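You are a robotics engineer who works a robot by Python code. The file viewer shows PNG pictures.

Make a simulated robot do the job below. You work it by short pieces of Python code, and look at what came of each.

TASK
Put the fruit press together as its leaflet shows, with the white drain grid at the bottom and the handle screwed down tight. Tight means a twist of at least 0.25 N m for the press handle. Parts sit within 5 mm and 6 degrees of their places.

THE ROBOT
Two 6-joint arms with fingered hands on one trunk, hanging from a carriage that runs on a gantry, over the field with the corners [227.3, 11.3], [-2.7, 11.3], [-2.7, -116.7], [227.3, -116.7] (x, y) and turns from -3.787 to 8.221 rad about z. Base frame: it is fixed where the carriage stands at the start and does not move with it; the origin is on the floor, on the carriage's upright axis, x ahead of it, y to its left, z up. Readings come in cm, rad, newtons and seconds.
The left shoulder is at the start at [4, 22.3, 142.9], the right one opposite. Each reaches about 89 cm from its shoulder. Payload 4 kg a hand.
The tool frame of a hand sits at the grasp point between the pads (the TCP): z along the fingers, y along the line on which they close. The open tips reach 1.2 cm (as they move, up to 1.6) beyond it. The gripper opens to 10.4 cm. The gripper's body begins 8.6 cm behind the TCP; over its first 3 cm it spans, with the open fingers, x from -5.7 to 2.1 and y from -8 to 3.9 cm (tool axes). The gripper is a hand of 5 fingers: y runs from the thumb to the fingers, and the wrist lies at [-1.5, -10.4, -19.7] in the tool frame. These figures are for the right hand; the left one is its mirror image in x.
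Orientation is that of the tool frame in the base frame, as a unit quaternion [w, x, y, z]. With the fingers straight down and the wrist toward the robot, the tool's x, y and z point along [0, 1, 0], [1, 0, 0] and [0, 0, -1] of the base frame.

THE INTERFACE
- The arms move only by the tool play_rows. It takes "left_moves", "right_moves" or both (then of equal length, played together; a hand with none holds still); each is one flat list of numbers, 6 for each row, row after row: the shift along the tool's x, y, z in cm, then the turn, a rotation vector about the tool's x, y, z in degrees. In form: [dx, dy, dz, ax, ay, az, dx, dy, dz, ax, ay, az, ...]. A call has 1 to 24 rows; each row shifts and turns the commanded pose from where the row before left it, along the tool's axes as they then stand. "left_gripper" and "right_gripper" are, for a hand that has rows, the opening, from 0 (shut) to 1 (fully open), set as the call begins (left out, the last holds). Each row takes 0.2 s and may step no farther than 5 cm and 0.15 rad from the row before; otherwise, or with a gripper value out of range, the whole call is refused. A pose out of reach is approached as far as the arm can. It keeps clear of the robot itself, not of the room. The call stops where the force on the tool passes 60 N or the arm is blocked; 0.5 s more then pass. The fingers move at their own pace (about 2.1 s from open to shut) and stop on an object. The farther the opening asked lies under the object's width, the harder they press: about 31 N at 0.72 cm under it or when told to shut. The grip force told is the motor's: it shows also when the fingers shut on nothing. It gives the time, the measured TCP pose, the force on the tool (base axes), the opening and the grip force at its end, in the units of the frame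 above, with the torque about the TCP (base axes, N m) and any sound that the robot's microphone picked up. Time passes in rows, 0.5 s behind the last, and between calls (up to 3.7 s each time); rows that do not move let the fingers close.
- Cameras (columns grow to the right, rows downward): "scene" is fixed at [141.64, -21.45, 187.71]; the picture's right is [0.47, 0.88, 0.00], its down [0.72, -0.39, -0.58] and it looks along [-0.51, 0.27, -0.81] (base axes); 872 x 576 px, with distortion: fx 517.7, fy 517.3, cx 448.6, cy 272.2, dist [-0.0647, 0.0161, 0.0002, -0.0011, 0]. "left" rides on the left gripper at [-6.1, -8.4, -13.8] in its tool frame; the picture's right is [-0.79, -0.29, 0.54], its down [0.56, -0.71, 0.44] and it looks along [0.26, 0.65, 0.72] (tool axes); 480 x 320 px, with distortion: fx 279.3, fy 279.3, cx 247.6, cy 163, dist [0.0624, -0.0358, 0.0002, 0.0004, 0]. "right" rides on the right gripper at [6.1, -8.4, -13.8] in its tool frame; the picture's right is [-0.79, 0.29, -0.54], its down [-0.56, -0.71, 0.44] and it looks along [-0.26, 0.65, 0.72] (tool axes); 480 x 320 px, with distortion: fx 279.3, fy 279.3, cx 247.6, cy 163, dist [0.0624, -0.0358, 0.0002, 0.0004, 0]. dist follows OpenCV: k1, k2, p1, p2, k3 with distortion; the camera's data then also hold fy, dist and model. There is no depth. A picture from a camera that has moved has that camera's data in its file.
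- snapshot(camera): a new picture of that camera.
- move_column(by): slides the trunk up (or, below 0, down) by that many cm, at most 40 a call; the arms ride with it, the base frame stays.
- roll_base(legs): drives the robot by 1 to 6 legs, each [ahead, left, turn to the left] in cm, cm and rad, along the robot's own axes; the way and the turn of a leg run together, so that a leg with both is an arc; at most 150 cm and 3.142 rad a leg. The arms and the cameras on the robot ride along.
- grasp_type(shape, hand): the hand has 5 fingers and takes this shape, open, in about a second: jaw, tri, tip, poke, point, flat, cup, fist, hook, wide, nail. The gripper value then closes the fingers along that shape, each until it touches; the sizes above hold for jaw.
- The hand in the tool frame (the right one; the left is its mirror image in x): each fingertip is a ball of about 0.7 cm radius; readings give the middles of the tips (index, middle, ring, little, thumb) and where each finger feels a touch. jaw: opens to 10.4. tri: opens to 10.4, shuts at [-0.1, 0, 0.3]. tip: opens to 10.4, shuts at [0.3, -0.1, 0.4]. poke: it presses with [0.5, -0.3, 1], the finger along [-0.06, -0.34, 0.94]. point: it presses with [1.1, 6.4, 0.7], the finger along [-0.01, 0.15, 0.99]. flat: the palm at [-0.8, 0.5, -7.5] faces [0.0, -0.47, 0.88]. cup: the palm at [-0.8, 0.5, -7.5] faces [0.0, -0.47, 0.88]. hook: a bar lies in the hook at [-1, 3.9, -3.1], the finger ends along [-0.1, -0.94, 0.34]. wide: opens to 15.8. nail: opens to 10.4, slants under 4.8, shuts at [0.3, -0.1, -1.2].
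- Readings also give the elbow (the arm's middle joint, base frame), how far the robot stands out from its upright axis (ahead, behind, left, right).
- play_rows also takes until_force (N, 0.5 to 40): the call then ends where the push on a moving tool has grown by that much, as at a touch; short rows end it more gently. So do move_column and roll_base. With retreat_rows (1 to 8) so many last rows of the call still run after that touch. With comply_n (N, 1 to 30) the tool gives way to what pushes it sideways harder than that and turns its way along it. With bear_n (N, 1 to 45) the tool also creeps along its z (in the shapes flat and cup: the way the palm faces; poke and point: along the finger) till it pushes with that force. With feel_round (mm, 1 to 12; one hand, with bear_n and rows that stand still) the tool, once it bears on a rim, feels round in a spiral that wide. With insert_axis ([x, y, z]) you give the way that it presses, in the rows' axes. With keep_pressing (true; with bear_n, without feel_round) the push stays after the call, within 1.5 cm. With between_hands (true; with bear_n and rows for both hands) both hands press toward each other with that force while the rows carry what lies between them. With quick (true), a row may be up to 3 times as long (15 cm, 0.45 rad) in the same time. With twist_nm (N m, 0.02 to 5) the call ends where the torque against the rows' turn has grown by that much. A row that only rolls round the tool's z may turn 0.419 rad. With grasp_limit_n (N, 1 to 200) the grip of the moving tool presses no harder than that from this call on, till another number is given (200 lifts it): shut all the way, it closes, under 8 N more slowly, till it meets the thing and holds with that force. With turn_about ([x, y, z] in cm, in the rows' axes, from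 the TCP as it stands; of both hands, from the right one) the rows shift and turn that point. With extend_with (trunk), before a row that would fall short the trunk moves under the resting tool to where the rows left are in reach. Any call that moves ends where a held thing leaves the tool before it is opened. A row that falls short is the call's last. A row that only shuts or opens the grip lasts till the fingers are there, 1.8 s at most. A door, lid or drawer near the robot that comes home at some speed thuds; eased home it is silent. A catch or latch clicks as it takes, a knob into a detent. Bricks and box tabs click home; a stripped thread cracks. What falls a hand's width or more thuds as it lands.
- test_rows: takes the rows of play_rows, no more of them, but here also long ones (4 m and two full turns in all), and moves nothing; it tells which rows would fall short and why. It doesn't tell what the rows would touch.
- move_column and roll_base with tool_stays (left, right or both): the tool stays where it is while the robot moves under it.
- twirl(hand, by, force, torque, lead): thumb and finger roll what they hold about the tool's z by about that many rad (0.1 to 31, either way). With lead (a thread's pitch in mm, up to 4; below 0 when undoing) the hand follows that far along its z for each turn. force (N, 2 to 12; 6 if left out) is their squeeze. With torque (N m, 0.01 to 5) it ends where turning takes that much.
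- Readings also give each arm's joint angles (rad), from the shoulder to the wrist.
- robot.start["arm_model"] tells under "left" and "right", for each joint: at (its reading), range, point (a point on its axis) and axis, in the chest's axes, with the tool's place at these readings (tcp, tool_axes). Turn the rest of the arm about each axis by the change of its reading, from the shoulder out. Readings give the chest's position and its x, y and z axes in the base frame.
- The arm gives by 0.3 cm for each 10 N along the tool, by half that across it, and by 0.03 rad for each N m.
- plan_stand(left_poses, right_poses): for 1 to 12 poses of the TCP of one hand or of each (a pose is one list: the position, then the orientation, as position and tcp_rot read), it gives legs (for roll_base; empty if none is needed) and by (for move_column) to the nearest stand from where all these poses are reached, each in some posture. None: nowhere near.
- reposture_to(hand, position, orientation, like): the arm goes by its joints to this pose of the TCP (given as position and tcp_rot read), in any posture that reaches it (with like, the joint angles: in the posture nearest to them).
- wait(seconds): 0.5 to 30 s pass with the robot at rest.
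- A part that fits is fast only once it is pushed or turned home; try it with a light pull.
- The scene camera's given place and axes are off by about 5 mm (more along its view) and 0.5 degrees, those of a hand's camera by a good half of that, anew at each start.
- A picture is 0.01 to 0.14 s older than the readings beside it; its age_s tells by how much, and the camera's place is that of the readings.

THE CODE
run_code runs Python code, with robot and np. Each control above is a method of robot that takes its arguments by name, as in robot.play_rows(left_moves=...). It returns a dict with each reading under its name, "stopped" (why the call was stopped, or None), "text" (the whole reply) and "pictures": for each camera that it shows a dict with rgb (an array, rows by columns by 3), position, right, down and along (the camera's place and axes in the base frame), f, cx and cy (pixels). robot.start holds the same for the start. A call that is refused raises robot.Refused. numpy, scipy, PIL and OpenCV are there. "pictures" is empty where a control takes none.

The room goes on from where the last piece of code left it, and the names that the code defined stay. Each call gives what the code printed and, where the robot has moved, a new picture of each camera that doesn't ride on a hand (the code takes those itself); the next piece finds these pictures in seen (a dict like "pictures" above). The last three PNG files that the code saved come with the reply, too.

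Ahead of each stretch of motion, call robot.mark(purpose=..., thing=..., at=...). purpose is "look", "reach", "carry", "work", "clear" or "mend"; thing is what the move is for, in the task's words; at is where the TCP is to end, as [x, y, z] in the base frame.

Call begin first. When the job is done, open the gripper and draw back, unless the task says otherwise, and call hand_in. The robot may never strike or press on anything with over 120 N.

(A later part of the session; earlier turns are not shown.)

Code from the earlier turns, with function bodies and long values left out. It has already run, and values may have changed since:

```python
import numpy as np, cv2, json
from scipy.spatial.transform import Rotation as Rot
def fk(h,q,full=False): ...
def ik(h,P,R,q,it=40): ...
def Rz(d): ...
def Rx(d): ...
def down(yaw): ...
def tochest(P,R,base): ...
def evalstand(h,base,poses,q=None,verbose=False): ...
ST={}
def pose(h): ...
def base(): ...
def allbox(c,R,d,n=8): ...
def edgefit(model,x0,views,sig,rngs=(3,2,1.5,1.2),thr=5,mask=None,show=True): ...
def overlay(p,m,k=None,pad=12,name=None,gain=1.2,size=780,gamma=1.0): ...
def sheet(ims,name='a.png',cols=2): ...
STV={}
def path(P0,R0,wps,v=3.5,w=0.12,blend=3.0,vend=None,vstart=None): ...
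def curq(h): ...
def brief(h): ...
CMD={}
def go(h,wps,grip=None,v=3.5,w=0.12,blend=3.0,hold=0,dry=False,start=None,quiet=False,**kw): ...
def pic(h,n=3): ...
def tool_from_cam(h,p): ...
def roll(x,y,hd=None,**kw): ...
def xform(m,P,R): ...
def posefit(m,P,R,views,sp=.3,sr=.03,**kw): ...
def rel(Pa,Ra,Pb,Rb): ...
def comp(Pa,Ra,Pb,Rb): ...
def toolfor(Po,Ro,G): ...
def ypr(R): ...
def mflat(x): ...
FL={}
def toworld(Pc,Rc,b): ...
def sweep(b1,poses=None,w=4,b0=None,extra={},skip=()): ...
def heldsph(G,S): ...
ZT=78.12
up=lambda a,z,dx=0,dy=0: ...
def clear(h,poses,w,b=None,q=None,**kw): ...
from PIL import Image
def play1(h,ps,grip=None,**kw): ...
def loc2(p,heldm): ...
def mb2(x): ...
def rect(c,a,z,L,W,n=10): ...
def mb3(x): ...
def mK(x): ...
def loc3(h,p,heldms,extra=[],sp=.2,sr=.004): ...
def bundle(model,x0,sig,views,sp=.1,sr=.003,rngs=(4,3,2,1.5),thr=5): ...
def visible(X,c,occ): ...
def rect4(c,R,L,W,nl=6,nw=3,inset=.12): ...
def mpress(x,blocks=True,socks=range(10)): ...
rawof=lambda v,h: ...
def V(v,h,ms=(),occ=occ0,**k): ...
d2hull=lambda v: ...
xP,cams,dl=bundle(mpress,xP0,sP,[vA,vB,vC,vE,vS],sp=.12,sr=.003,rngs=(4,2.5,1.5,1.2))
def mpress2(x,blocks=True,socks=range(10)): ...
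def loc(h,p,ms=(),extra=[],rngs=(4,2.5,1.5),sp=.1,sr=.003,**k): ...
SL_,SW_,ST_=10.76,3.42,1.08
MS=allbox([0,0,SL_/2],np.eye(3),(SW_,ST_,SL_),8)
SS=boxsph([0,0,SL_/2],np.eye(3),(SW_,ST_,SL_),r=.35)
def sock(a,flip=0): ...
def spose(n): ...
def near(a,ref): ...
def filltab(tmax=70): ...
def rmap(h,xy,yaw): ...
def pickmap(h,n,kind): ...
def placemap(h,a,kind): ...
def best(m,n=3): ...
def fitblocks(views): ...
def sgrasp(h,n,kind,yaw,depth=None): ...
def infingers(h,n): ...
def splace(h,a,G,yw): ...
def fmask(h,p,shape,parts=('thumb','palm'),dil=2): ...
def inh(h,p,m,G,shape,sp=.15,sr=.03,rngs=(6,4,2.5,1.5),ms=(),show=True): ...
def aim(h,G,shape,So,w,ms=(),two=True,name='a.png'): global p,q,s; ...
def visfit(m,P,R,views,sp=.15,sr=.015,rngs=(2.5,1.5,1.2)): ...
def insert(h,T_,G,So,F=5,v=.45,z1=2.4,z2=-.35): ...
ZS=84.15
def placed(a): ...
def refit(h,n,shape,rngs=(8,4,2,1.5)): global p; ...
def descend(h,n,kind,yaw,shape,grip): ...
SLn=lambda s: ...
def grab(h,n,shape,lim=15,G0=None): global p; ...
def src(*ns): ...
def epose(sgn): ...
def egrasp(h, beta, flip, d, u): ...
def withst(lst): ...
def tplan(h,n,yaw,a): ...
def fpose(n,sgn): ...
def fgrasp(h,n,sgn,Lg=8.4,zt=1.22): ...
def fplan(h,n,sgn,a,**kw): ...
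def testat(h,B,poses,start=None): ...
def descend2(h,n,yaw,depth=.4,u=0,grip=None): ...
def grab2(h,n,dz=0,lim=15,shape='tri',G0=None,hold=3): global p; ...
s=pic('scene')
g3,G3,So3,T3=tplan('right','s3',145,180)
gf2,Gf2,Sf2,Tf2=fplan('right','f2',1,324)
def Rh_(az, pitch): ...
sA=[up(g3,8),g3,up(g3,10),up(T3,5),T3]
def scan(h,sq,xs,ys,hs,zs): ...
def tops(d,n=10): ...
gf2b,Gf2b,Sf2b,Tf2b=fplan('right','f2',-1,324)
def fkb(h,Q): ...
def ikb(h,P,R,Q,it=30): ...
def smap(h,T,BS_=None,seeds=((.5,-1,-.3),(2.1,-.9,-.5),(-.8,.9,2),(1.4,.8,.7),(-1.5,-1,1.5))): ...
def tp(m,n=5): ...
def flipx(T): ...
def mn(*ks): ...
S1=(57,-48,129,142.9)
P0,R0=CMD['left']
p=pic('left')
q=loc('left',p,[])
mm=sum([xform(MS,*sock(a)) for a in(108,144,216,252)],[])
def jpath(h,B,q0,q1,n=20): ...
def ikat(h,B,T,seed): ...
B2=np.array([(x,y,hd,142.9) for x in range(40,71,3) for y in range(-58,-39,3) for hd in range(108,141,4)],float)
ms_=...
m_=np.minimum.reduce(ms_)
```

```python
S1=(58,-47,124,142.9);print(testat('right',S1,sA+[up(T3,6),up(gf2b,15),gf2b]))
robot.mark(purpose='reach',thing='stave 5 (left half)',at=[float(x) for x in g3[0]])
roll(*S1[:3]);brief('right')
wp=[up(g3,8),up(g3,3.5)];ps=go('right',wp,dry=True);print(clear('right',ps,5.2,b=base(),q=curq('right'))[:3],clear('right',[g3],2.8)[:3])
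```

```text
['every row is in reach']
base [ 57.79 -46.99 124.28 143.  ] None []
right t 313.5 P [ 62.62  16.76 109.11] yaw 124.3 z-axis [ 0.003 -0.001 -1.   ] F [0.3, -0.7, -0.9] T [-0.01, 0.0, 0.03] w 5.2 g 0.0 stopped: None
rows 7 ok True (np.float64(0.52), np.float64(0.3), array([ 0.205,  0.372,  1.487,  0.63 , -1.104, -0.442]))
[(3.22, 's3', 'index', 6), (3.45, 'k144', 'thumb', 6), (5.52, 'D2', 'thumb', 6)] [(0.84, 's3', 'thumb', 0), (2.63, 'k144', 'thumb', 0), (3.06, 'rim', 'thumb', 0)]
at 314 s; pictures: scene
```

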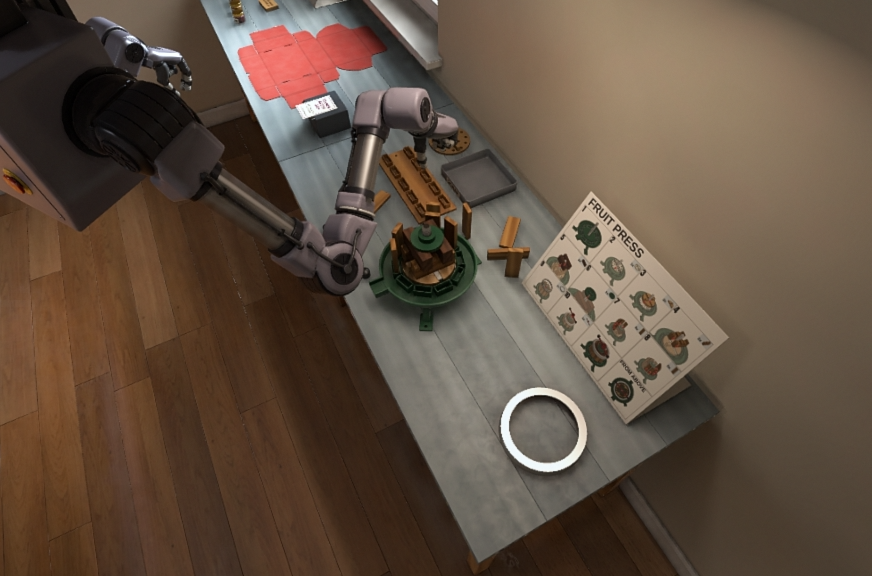

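```python
go('right',wp,grip=.27)
d=refit('right','s3','tri');print(d,STV['s3'])
```

```text
right t 315.4 P [58.55 18.67 91.97] yaw 145.2 z-axis [ 0.    -0.004 -1.   ] F [-0.1, -0.4, -0.7] T [-0.01, 0.01, 0.04] w 2.77 g 0.1 stopped: None
    right joints allow a turn about the tool's z of: [2.793, -1.222]
n [40] med 0.23409304320537183 x [58.839 18.646 55.273 78.12   3.419  1.08  10.76 ]
0.15058015124763457 [58.839 18.646 55.273 78.12   3.419  1.08  10.76 ]
at 315 s; pictures: scene, a.png
```

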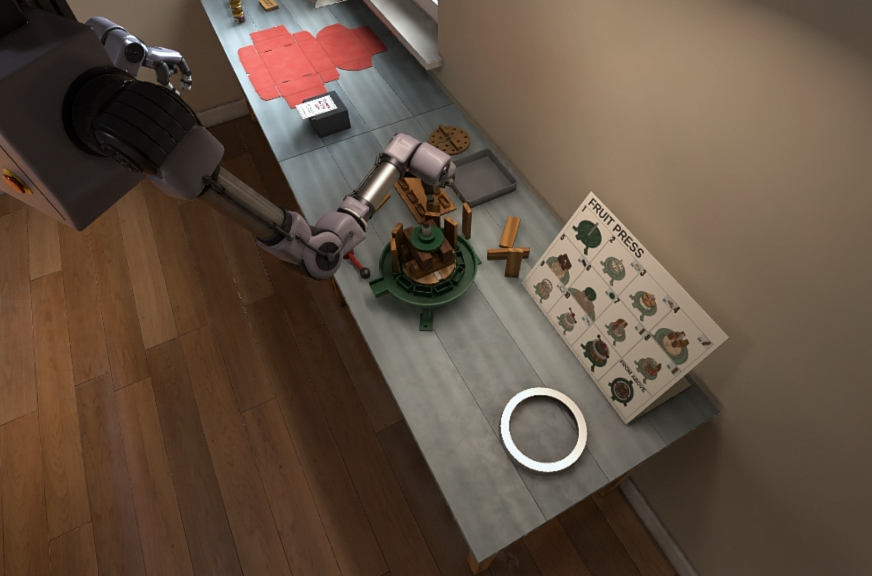

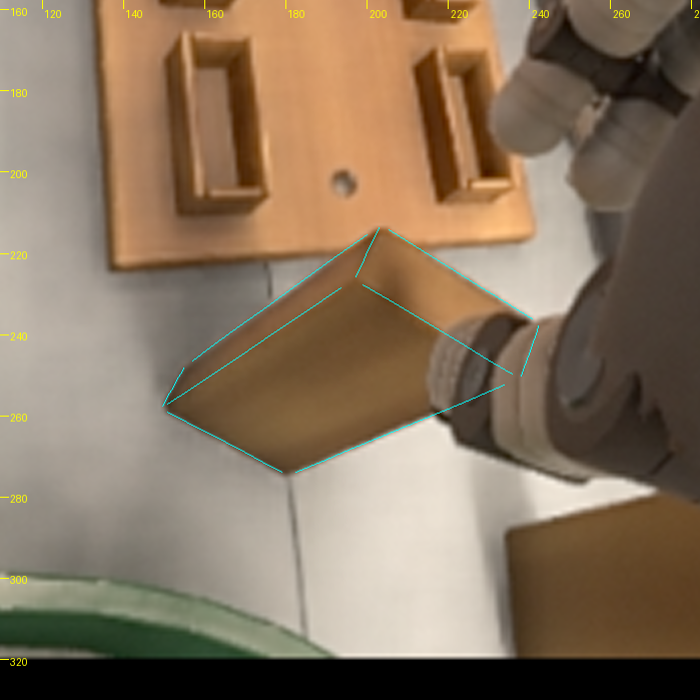

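```python
print(descend2('right','s3',145,depth=.3,u=-.25))
```

```text
right t 316.5 P [58.63 18.73 88.81] yaw 145.2 z-axis [-0.002  0.008 -1.   ] F [0.3, 0.9, -0.3] T [0.01, -0.03, 0.01] w 2.79 g 0.0 stopped: None
    right joints allow a turn about the tool's z of: [2.618, -1.047]
n [44] med 0.2077624072561669 x [58.777 18.707 55.578 78.12   3.42   1.08  10.761]
0.09 [[-0.48, 2.21, 10.43], [1.14, 2.11, 10.48], [0.06, -2.2, 10.55]]
True
at 317 s; pictures: scene, a.png
```

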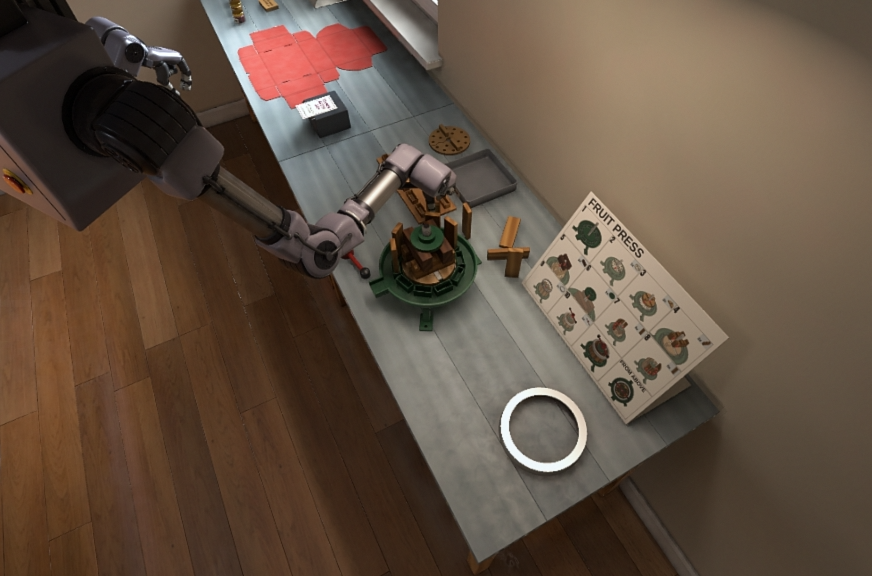

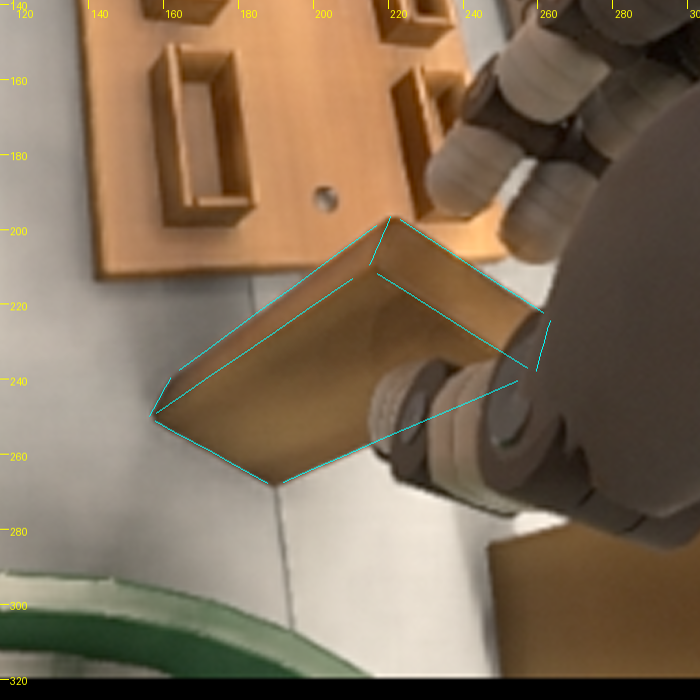

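```python
GS=grab2('right','s3',dz=-.4)
So=splace('right',180,GS,180);Tp=toolfor(*So,GS);P0,R0=pose('right');rad=Rz(180)[:,0]
wp=[(P0+[0,0,8],R0),(Tp[0]+4.5*rad+[0,1.2,4.6],Tp[1]),(Tp[0]+2*rad+[0,0,4.2],Tp[1]),(Tp[0]+[0,0,3.6],Tp[1]),(Tp[0]+[0,0,2.9],Tp[1])]
ps=go('right',wp,dry=True,blend=1.2,v=2.6)
print(clear('right',ps[1:],.6,shape='tri',extra=heldsph(GS,SS),b=base(),top=7))
print(clear('right',[Tp],.6,shape='tri')[:3],clear('right',[Tp],1.6,shape='tri')[:3],testat('right',base(),ps))
```

```text
right t 317.8 P [58.64 18.77 88.41] yaw 145.2 z-axis [-0.001  0.006 -1.   ] F [1.0, 0.0, 0.1] T [0.0, -0.01, 0.02] w 0.74 g 15.4 stopped: None
    left_mean force: [0.1, 0.13, 0.04]
    right_mean force: [-0.12, -0.04, 0.08]
    right_touch: [[0.75, 0.51, 0.45], [-0.99, 0.36, 0.34], -, -, [0.05, -0.72, 0.34]]
    right joints allow a turn about the tool's z of: [2.618, -1.047]
nominal [ 0.185  0.007 10.144]
n [53] med 0.18935607956910527 x [ 0.042  0.009 -0.18  -0.004 -0.005 -0.037]
n [52] med 0.13711784399929056 x [-0.01   0.01  -0.024 -0.    -0.001 -0.002]
[58.858 18.688 77.917] [53.349  0.015 -0.381] [ 0.156 -0.071 10.347]
rows 12 ok True (np.float64(0.61), np.float64(0.31), array([-0.04 ,  0.759,  1.814,  1.259, -1.266, -0.883]))
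[(1.01, 'plates', 'held', 10), (1.1, 'sockets', 'held', 10), (1.39, 'k144', 'held', 10), (1.39, 'k216', 'held', 10), (2.01, 'D1', 'held', 10), (2.19, 'D2', 'held', 10), (2.43, 'rack', 'held', 0)]
[(0.96, 'D1', 'thumb', 0), (1.03, 'D2', 'thumb', 0), (1.21, 'disc', 'thumb', 0)] [(0.76, 'D1', 'thumb', 0), (0.79, 'D2', 'thumb', 0), (0.83, 'disc', 'thumb', 0)] ['every row is in reach']
at 318 s; pictures: scene, b.png
```

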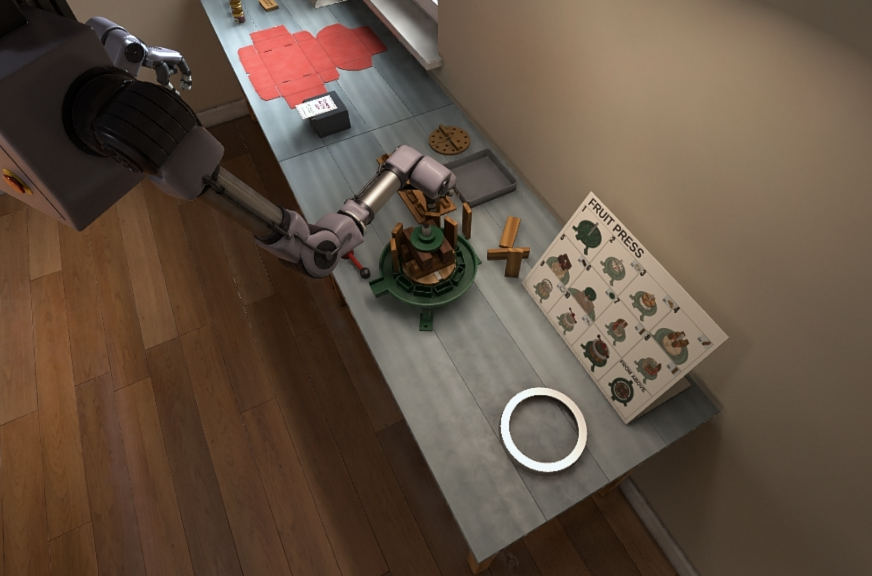

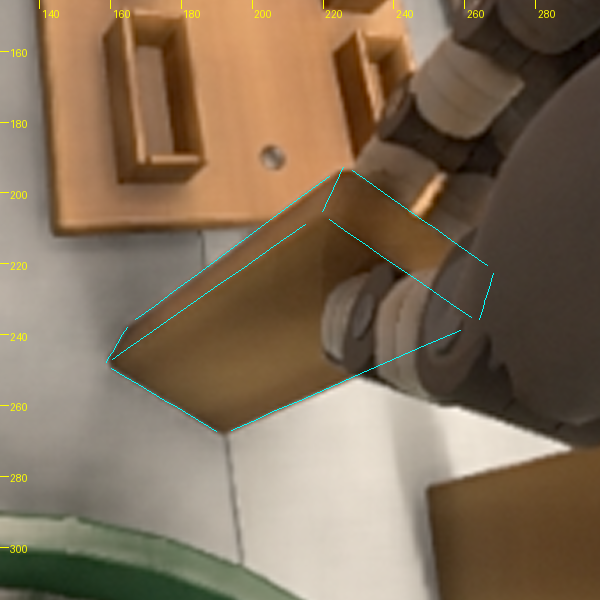

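```python
robot.mark(purpose='carry',thing='stave 5 (left half)',at=[float(x) for x in Tp[0]])
go('right',wp,blend=1.2,v=2.6)
T_,GS=aim('right',GS,'tri',So,.6);print(GS[0])
```

```text
right t 320.7 P [65.45  9.93 97.64] yaw -177.9 z-axis [-0.016  0.007 -1.   ] F [0.1, 0.4, -0.5] T [-0.02, 0.05, -0.01] w 0.6 g 15.5 stopped: None
    right_touch: [[0.75, 0.66, 0.4], [-1.02, 0.52, 0.42], -, -, [0.0, -0.6, 0.33]]
    right joints allow a turn about the tool's z of: [2.967, -0.873]
n [37] med 0.2336896215272145 x [-0.095  0.013  0.065 -0.024 -0.041 -0.035]
n [53] med 0.24
cam shift [ 0.065  0.076  0.09  -0.001 -0.001 -0.001]
one view: foot [-0.2  -0.43  3.12] ypr [-1.8  1.3 -2. ]
n [35, 8] med 0.1340392643763689 x [-0.039  0.024 -0.018  0.001  0.003 -0.004]
two view: foot [-0.18 -0.39  3.11] ypr [-2.   1.2 -1.8]
[ 0.378 -0.341 10.285]
at 321 s; pictures: scene, a.png
```

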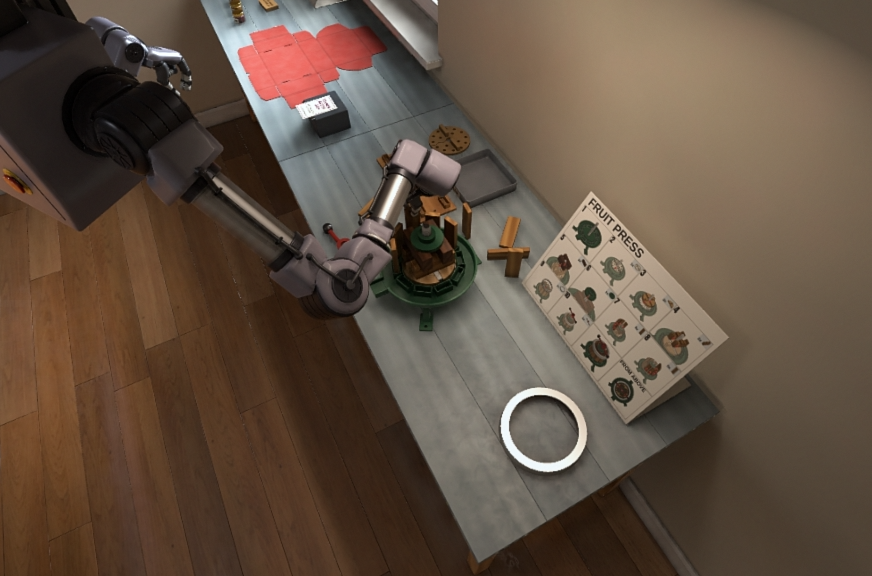

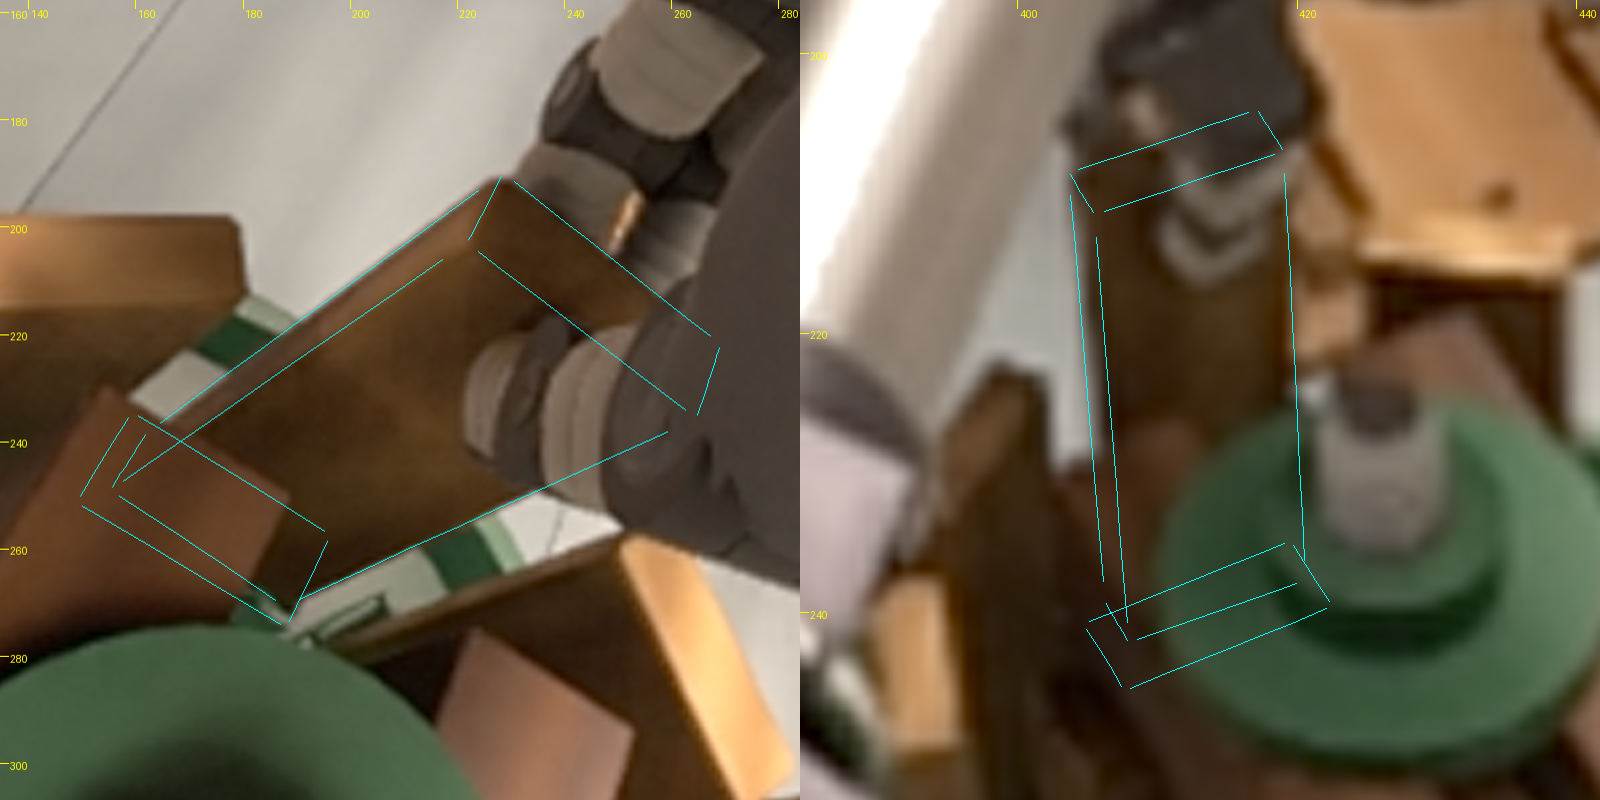

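```python
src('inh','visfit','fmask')
Gold=rel(*Tp,*So);print(Gold[0],ypr(Gold[1]),GS[0],ypr(GS[1]))
Po,Ro=comp(*T_,*Gold);print('old G foot',(So[1].T@(Po-So[0])).round(2))
sl=SLn(s)
sheet([overlay(q,xform(MS,Po,Ro),gamma=.6,size=800,pad=15),overlay(sl,xform(MS,Po,Ro),gamma=.6,size=800,pad=8)],'a.png')
```

```text
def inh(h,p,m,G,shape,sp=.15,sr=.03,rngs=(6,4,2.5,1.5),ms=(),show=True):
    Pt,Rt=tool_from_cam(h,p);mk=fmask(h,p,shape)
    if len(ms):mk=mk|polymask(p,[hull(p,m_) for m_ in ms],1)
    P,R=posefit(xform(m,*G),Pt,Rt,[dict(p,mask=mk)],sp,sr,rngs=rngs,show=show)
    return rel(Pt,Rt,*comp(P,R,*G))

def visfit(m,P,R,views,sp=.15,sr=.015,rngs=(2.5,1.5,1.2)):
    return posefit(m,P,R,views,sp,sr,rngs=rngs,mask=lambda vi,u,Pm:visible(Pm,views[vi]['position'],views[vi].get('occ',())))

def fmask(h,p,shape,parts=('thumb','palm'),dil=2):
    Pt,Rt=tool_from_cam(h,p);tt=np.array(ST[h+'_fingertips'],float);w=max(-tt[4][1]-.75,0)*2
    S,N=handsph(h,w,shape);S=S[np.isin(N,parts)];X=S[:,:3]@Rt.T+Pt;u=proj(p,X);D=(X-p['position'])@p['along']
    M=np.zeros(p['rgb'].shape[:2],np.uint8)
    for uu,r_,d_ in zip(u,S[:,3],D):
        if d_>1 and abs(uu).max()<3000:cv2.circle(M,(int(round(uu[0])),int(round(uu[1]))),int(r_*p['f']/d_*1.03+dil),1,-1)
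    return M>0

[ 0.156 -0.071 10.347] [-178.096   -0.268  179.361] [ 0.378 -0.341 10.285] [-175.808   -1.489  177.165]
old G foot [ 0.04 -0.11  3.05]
at 321 s; pictures: a.png
```

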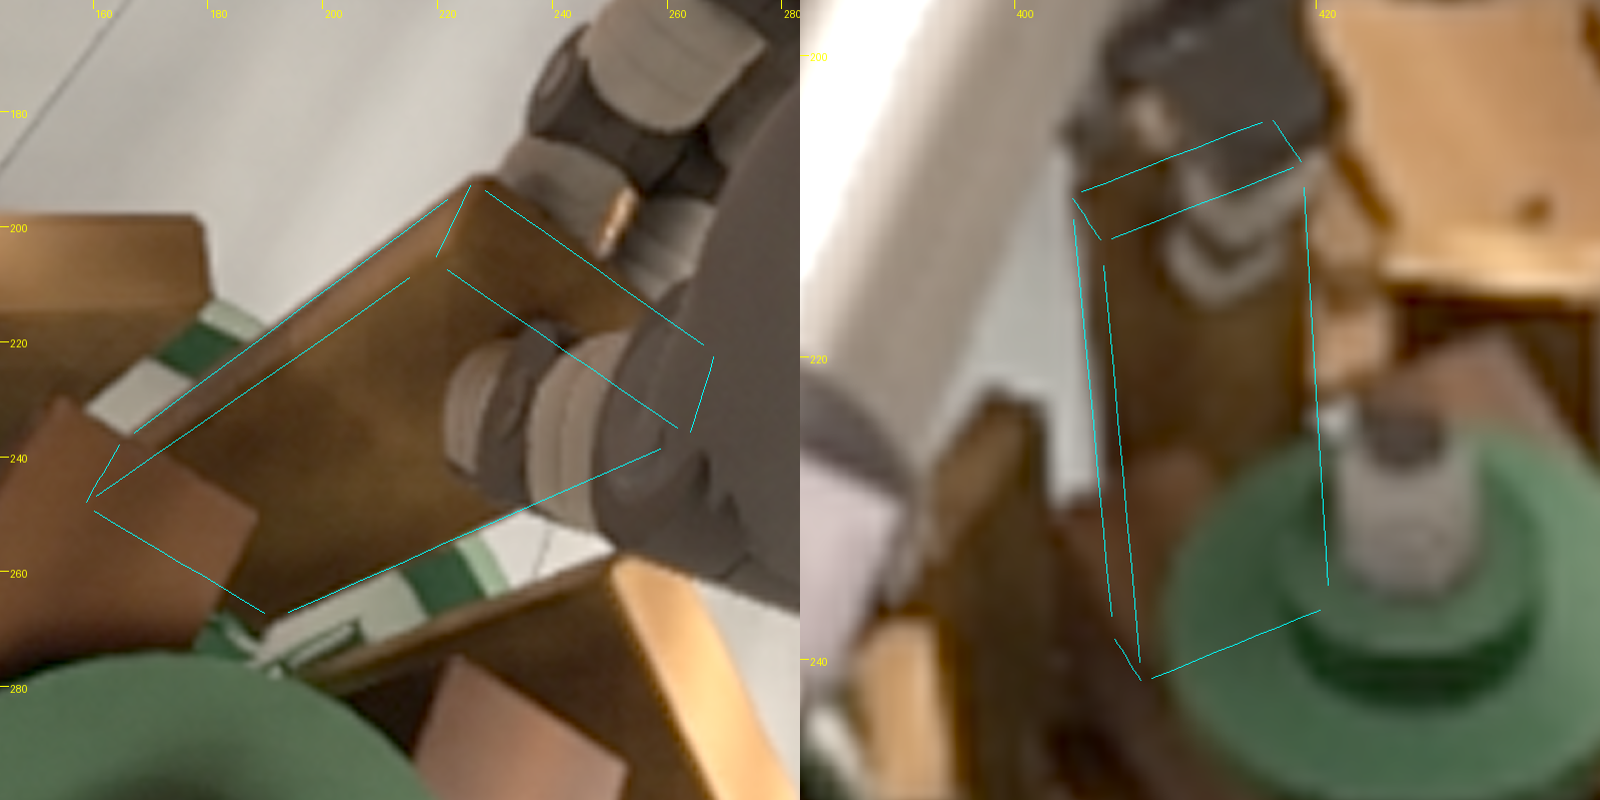

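```python
def mixG(A,B,t):return A[0]*(1-t)+B[0]*t,Rot.from_rotvec(t*Rot.from_matrix(B[1]@A[1].T).as_rotvec()).as_matrix()@A[1]
GS=mixG(Gold,GS,.65);Tp=toolfor(*So,GS);print(clear('right',[Tp],.6)[:2],clear('right',[Tp],1.6)[:2])
r=insert('right',T_,GS,So,z1=2.3)
def seat(h):
    global p,s
    p=pic(h);s=pic('scene');sl=SLn(s);mm=xform(MS,So[0],So[1])+rect4(So[0]+[0,0,xP[6]-ZS],So[1],xP[5],xP[4])
    sheet([overlay(p,mm,gamma=.7,size=800,pad=25),overlay(sl,mm,gamma=.7,size=800,pad=14)],'a.png')
seat('right')
```

```text
[(0.9, 'D1', 'thumb', 0), (0.94, 'D2', 'thumb', 0)] [(0.68, 'disc', 'thumb', 0), (0.7, 'D2', 'thumb', 0)]
right t 323.4 P [65.39  9.92 94.31] yaw -177.0 z-axis [-0.027  0.023 -0.999] F [-0.3, 0.0, 0.9] T [-0.01, 0.0, 0.03] w 0.66 g 14.9 stopped: stopped in row 10 (right hand): the force on the tool changed by as much as was asked; the commanded pose now lies on the row's line, as far along as the tool got
    right_touch: [[0.68, 0.65, 0.41], [-0.95, 0.61, 0.42], -, -, [-0.02, -0.72, 0.28]]
    right joints allow a turn about the tool's z of: [3.142, -0.873]
    stopped in row 10 (right hand): the force on the tool changed by as much as was asked; the commanded pose now lies on the row's line, as far along as the tool got
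foot above floor by arm -0.24
[]
at 323 s; pictures: scene, a.png
```

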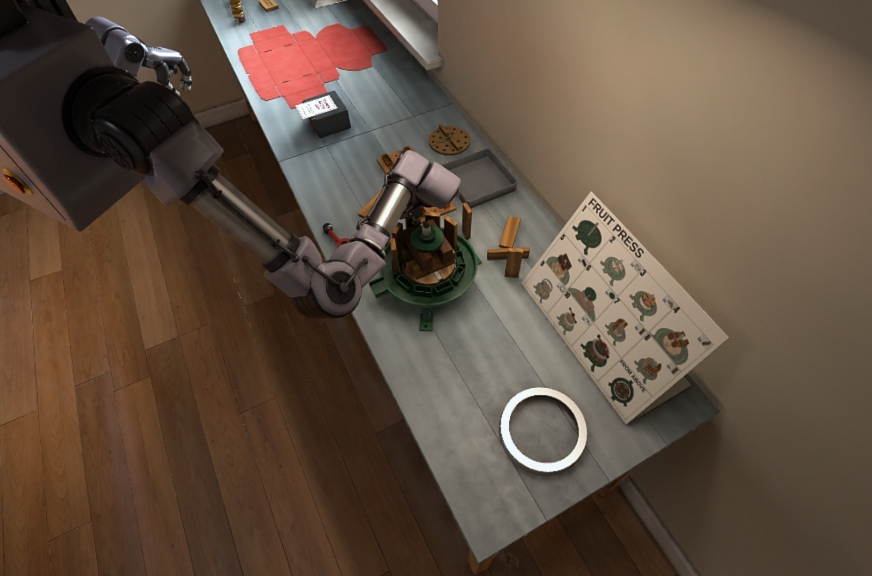

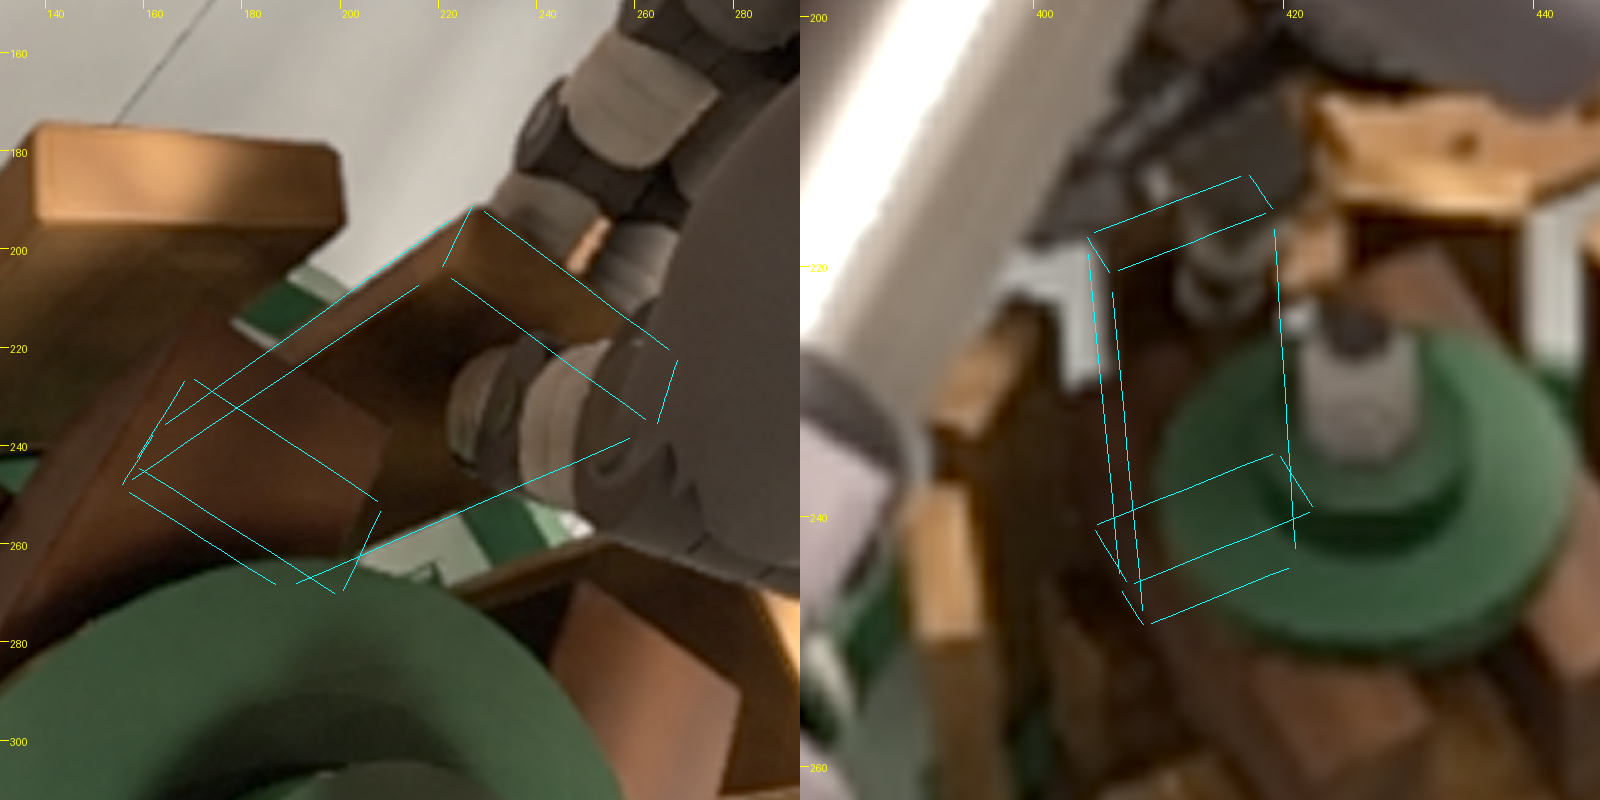

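```python
def fgrasp2(h,n,sgn,Lg=8.6,zt=1.15,lean=2.3):
    P,R=fgrasp(h,n,sgn,Lg=Lg,zt=zt);R2=R@Rx(-lean)
    return P,R2
gf=fgrasp2('right','f2',-1);print([(gf[0]+gf[1]@np.array(t_))[2]-ZT for t_ in([.85,2.3,.48],[-1,2.3,.42],[0,-2.4,.28])])
P0,R0=pose('right');CMD.clear()
robot.mark(purpose='clear',thing='stave 5 (left half)',at=[float(x) for x in P0+[0,0,4]])
go('right',[(P0+[0,0,.08],R0)],grip=.16,hold=2);placed(180)
P0,R0=CMD['right']
wp=[(P0+[-.2,0,4.5],R0),(np.array([52,7,97.]),down(198)),up(gf,7),up(gf,3.5)]
ps=go('right',wp,dry=True,blend=1.6);print(clear('right',ps[:3],2.6,skip=('k180',))[:3],clear('right',ps[3:],5.2,b=base())[:3],clear('right',[gf],5.2,b=base())[:4],testat('right',base(),ps+[gf]))
```

```text
[np.float64(0.7626898131699562), np.float64(0.8226414768768251), np.float64(0.7739092672898238)]
right t 325.2 P [65.38  9.75 94.34] yaw -177.0 z-axis [-0.027  0.023 -0.999] F [-0.2, -0.1, 0.3] T [-0.02, -0.01, 0.01] w 1.73 g 0.0 stopped: None
    left_mean force: [-0.3, 0.03, 0.11]
    right_mean force: [0.1, 0.06, -0.2]
    right joints allow a turn about the tool's z of: [3.142, -0.873]
rows 12 ok True (np.float64(0.33), np.float64(0.26), array([ 0.445,  0.048,  0.988,  0.736, -1.435, -1.623]))
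[(1.18, 'D1', 'thumb', 0), (1.2, 'disc', 'thumb', 0), (1.21, 'D2', 'thumb', 0)] [(2.87, 'f2', 'thumb', 8), (3.62, 'table', 'thumb', 8), (3.66, 'k180', 'thumb', 0)] [(0.12, 'table', 'thumb', 0), (0.85, 'f2', 'thumb', 0), (6.34, 'k216', 'cam', 0), (6.35, 'k180', 'cam', 0)] ['every row is in reach']
at 325 s; pictures: scene
```

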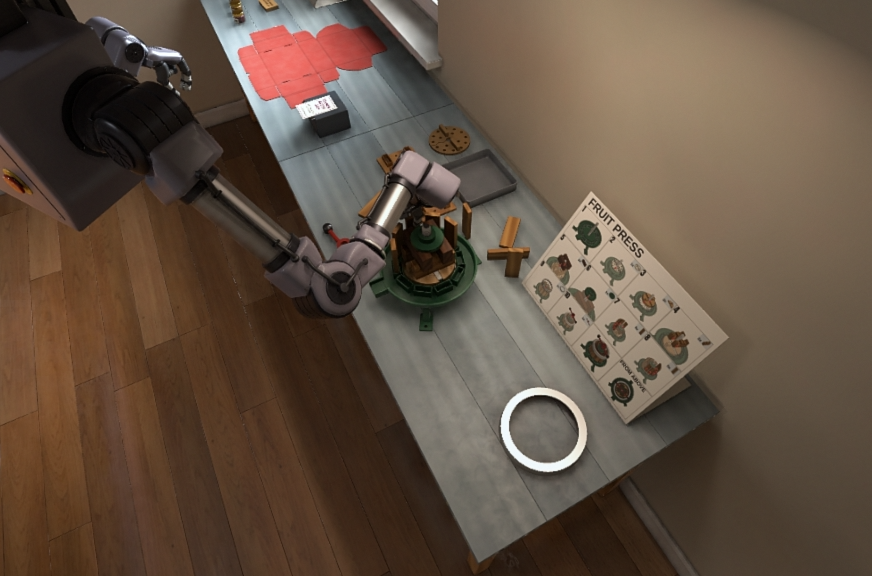

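```python
robot.mark(purpose='reach',thing='flat stave 6 (right half)',at=[float(x) for x in gf[0]])
go('right',[(P0+[-.2,0,3.5],R0)],quiet=True)
go('right',[(np.array([56,8,98.5]),down(195)),up(gf,8),up(gf,3.5)],blend=2.5,grip=.5)
def refitf(h,n,rngs=(8,5,3,2),mod=None):
    global p
    mod=mod or mflat
    p=pic(h);mk=fmask(h,p,'tri',parts=('thumb','palm','index','middle'));x=FL[n].copy()
    P,R=np.array([x[0],x[1],x[3]]),Rz(x[2]);m0=mod(np.array([0,0,0,0.]))
    x2=edgefit(mod,x,[dict(p,mask=mk)],sig=[1,1,10,.01],rngs=rngs) if 0 else None
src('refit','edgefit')
```

```text
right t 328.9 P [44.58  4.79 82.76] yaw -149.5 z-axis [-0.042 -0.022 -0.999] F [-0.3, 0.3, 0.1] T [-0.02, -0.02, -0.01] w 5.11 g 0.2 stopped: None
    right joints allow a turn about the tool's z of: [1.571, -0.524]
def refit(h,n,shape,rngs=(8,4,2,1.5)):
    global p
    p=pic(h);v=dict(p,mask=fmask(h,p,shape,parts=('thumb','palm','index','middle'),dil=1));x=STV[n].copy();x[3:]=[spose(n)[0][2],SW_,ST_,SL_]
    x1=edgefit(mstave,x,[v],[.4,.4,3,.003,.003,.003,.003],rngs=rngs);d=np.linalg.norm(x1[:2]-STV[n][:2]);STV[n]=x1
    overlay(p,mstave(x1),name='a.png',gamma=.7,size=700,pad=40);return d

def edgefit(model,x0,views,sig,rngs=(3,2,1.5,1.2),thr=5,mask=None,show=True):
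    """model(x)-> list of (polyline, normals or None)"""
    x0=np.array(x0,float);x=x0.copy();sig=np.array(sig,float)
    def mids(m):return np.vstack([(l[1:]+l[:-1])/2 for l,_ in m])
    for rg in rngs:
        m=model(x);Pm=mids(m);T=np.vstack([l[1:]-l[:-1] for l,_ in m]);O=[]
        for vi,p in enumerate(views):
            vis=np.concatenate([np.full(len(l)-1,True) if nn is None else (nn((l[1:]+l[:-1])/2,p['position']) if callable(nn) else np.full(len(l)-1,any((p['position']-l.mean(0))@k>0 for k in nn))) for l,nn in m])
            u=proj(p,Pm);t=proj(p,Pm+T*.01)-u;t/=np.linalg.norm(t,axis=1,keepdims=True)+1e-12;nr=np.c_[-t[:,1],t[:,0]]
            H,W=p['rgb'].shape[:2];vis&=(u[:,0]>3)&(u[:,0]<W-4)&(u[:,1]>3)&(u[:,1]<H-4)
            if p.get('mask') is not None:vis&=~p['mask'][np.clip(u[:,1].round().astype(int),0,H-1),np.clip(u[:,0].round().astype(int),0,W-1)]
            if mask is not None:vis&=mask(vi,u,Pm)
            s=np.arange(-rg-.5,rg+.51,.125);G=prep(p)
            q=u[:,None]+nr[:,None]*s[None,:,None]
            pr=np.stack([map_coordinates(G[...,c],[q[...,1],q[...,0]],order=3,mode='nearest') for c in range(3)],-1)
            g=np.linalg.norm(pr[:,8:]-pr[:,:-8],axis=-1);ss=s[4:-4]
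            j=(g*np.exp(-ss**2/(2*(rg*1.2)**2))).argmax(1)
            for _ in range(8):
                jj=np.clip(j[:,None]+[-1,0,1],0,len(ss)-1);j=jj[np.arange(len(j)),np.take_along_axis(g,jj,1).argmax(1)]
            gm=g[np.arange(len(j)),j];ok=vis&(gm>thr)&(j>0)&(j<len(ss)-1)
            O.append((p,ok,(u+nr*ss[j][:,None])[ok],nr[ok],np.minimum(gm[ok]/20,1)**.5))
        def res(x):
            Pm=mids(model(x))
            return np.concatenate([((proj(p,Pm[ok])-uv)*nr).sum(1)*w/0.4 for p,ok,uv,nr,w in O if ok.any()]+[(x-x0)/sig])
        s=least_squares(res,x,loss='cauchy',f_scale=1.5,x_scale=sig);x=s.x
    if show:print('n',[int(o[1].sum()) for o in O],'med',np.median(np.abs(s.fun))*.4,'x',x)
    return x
at 329 s; pictures: scene
```

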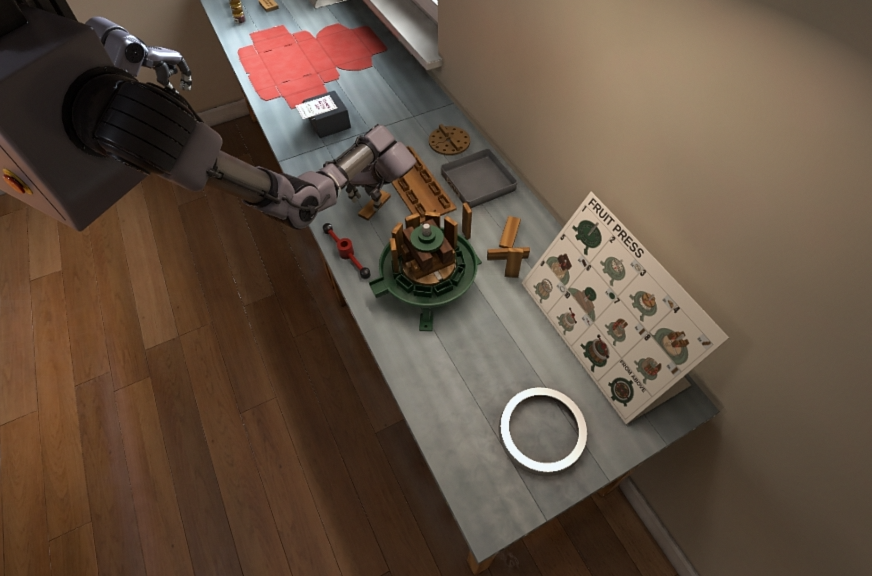

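```python
def mflat(x):return allbox([x[0],x[1],x[3]+.54],Rz(x[2]),(SL_,SW_,ST_),8)
def medge(x):return allbox([x[0],x[1],x[3]+1.71],Rz(x[2]),(SL_,ST_,SW_),8)
def refitf(h,n,rngs=(6,4,2,1.5),sz=.003):
    global p
    mod=medge if n=='e1' else mflat
    p=pic(h);v=dict(p,mask=fmask(h,p,'tri',parts=('thumb','palm','index','middle'),dil=1));x=FL[n].copy();x[3]=ZT
    x1=edgefit(mod,x,[v],[.4,.4,3,sz],rngs=rngs);d=np.linalg.norm(x1[:2]-FL[n][:2]);FL[n]=x1
    overlay(p,mod(x1),name='a.png',gamma=.7,size=800,pad=40);return d
print(refitf('right','f2'),tool_from_cam('right',p)[0])
```

```text
n [47] med 0.13661309167091826 x [ 42.798   7.742 119.736  78.12 ]
0.24369366463578057 [44.594  5.012 82.764]
at 329 s; pictures: a.png
```

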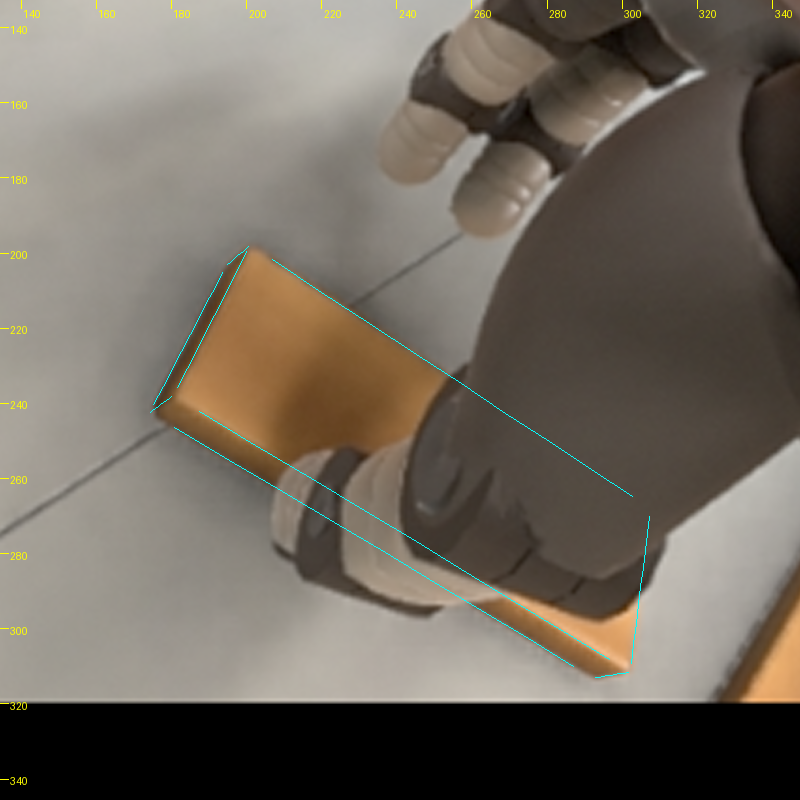

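```python
gf=fgrasp2('right','f2',-1);CMD['right']=tool_from_cam('right',p)
ps=path(*CMD['right'],[up(gf,1.9),up(gf,.9)],v=1.3,blend=.4)+path(*up(gf,.9),[up(gf,-.3)],v=.4)
r=play1('right',ps,until_force=2.5)
print(refitf('right','f2',rngs=(4,2,1.5)),tool_from_cam('right',p)[0])
def tipsin(h,P,R):
    Pt,Rt=tool_from_cam(h,p);tt=np.array(ST[h+'_fingertips'],float)[[0,1,4]];return ((tt@Rt.T+Pt-P)@R).round(2).tolist()
print(tipsin('right',*fpose('f2',-1)))
```

```text
right t 331.6 P [44.29  4.72 79.24] yaw -150.3 z-axis [-0.028 -0.016 -0.999] F [-0.1, 0.1, 0.9] T [0.01, -0.02, 0.01] w 5.07 g 0.1 stopped: stopped in row 9 (right hand): the force on the tool changed by as much as was asked; the commanded pose now lies on the row's line, as far along as the tool got
    right_touch: [-, -, -, -, [0.48, -3.74, 1.22]]
    right joints allow a turn about the tool's z of: [1.571, -0.175]
    stopped in row 9 (right hand): the force on the tool changed by as much as was asked; the commanded pose now lies on the row's line, as far along as the tool got
n [36] med 0.06489034776358742 x [ 42.815   7.736 120.037  78.12 ]
0.017343879482072947 [44.391  4.786 79.317]
[[-3.47, 0.37, 9.65], [-3.43, 0.29, 7.7], [3.32, 0.29, 8.73]]
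at 332 s; pictures: scene, a.png
```

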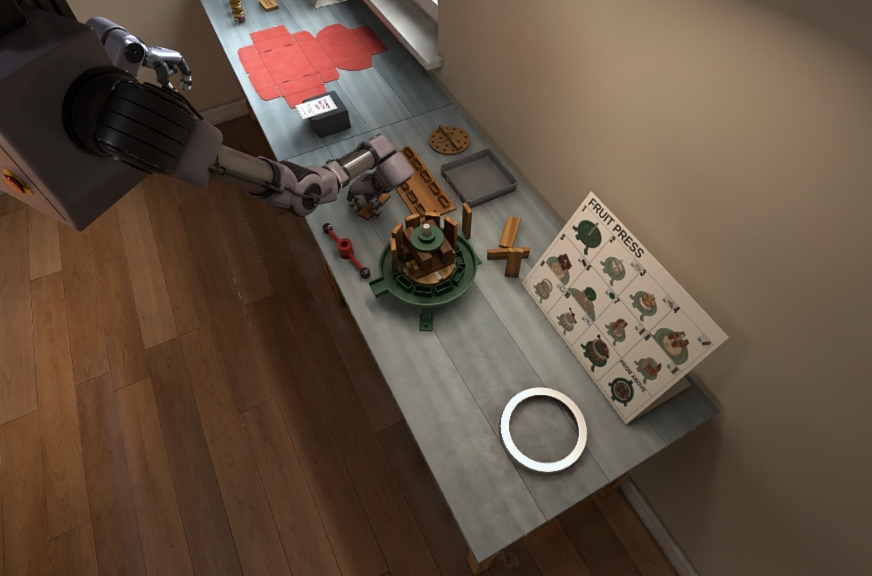

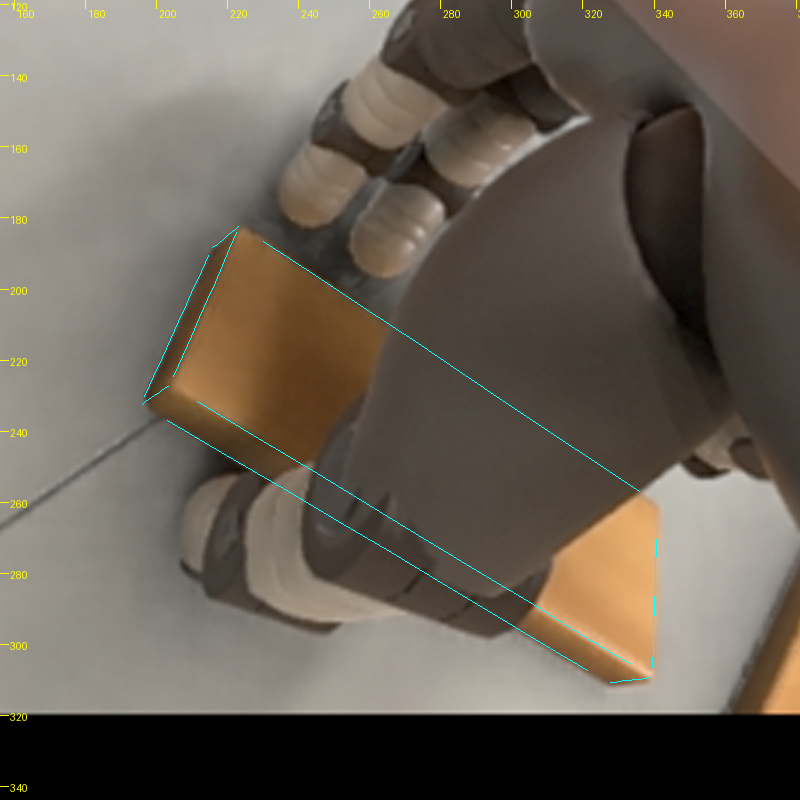

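```python
P0,R0=pose('right');R1=R0@Rx(1.1);c_=np.array([.48,-3.74,1.22]);P1=P0+R0@c_-R1@c_;print(P1-P0)
CMD['right']=(P0,R0);go('right',[(P1,R1)],grip=0,hold=4,grasp_limit_n=15)
p=pic('right');Pt,Rt=tool_from_cam('right',p);G=rel(Pt,Rt,*fpose('f2',-1));print('nominal',G[0])
def inhf(h,p,G,rngs=(5,3,2,1.5),sp=.15,sr=.03):
    Pt,Rt=tool_from_cam(h,p);mk=fmask(h,p,'tri',parts=('thumb','palm','index','middle'),dil=1)
    P,R=posefit(xform(MS,*G),Pt,Rt,[dict(p,mask=mk)],sp,sr,rngs=rngs);return rel(Pt,Rt,*comp(P,R,*G))
GS=inhf('right',p,G);Po,Ro=comp(Pt,Rt,*GS);print(GS[0],Po,Ro.round(3),tipsin('right',Po,Ro))
overlay(p,xform(MS,Po,Ro),name='a.png',gamma=.7,size=800,pad=30)
```

```text
[-0.022 -0.012 -0.071]
right t 333.1 P [44.33  4.69 79.24] yaw -150.4 z-axis [-0.019 -0.012 -1.   ] F [0.5, 0.0, 0.4] T [-0.01, -0.02, 0.0] w 3.04 g 14.8 stopped: None
    left_mean force: [-0.15, -0.18, -0.31]
    right_mean force: [-0.31, 0.1, 0.19]
    right_touch: [[0.69, 1.68, 0.32], [-0.99, 1.73, 0.42], -, -, [0.02, -1.98, 0.28]]
    right joints allow a turn about the tool's z of: [1.571, -0.175]
nominal [-8.796 -0.067  0.701]
n [33] med 0.1084080228882578 x [-0.095 -0.072  0.001 -0.013 -0.    -0.012]
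[-8.771 -0.049  0.803] [40.117 12.361 78.559] [[ 0.871 -0.     0.49 ]
 [ 0.49   0.013 -0.871]
 [-0.006  1.     0.012]] [[-2.16, 0.36, 9.44], [-2.22, 0.37, 7.85], [2.47, 0.32, 8.75]]
at 333 s; pictures: scene, a.png
```

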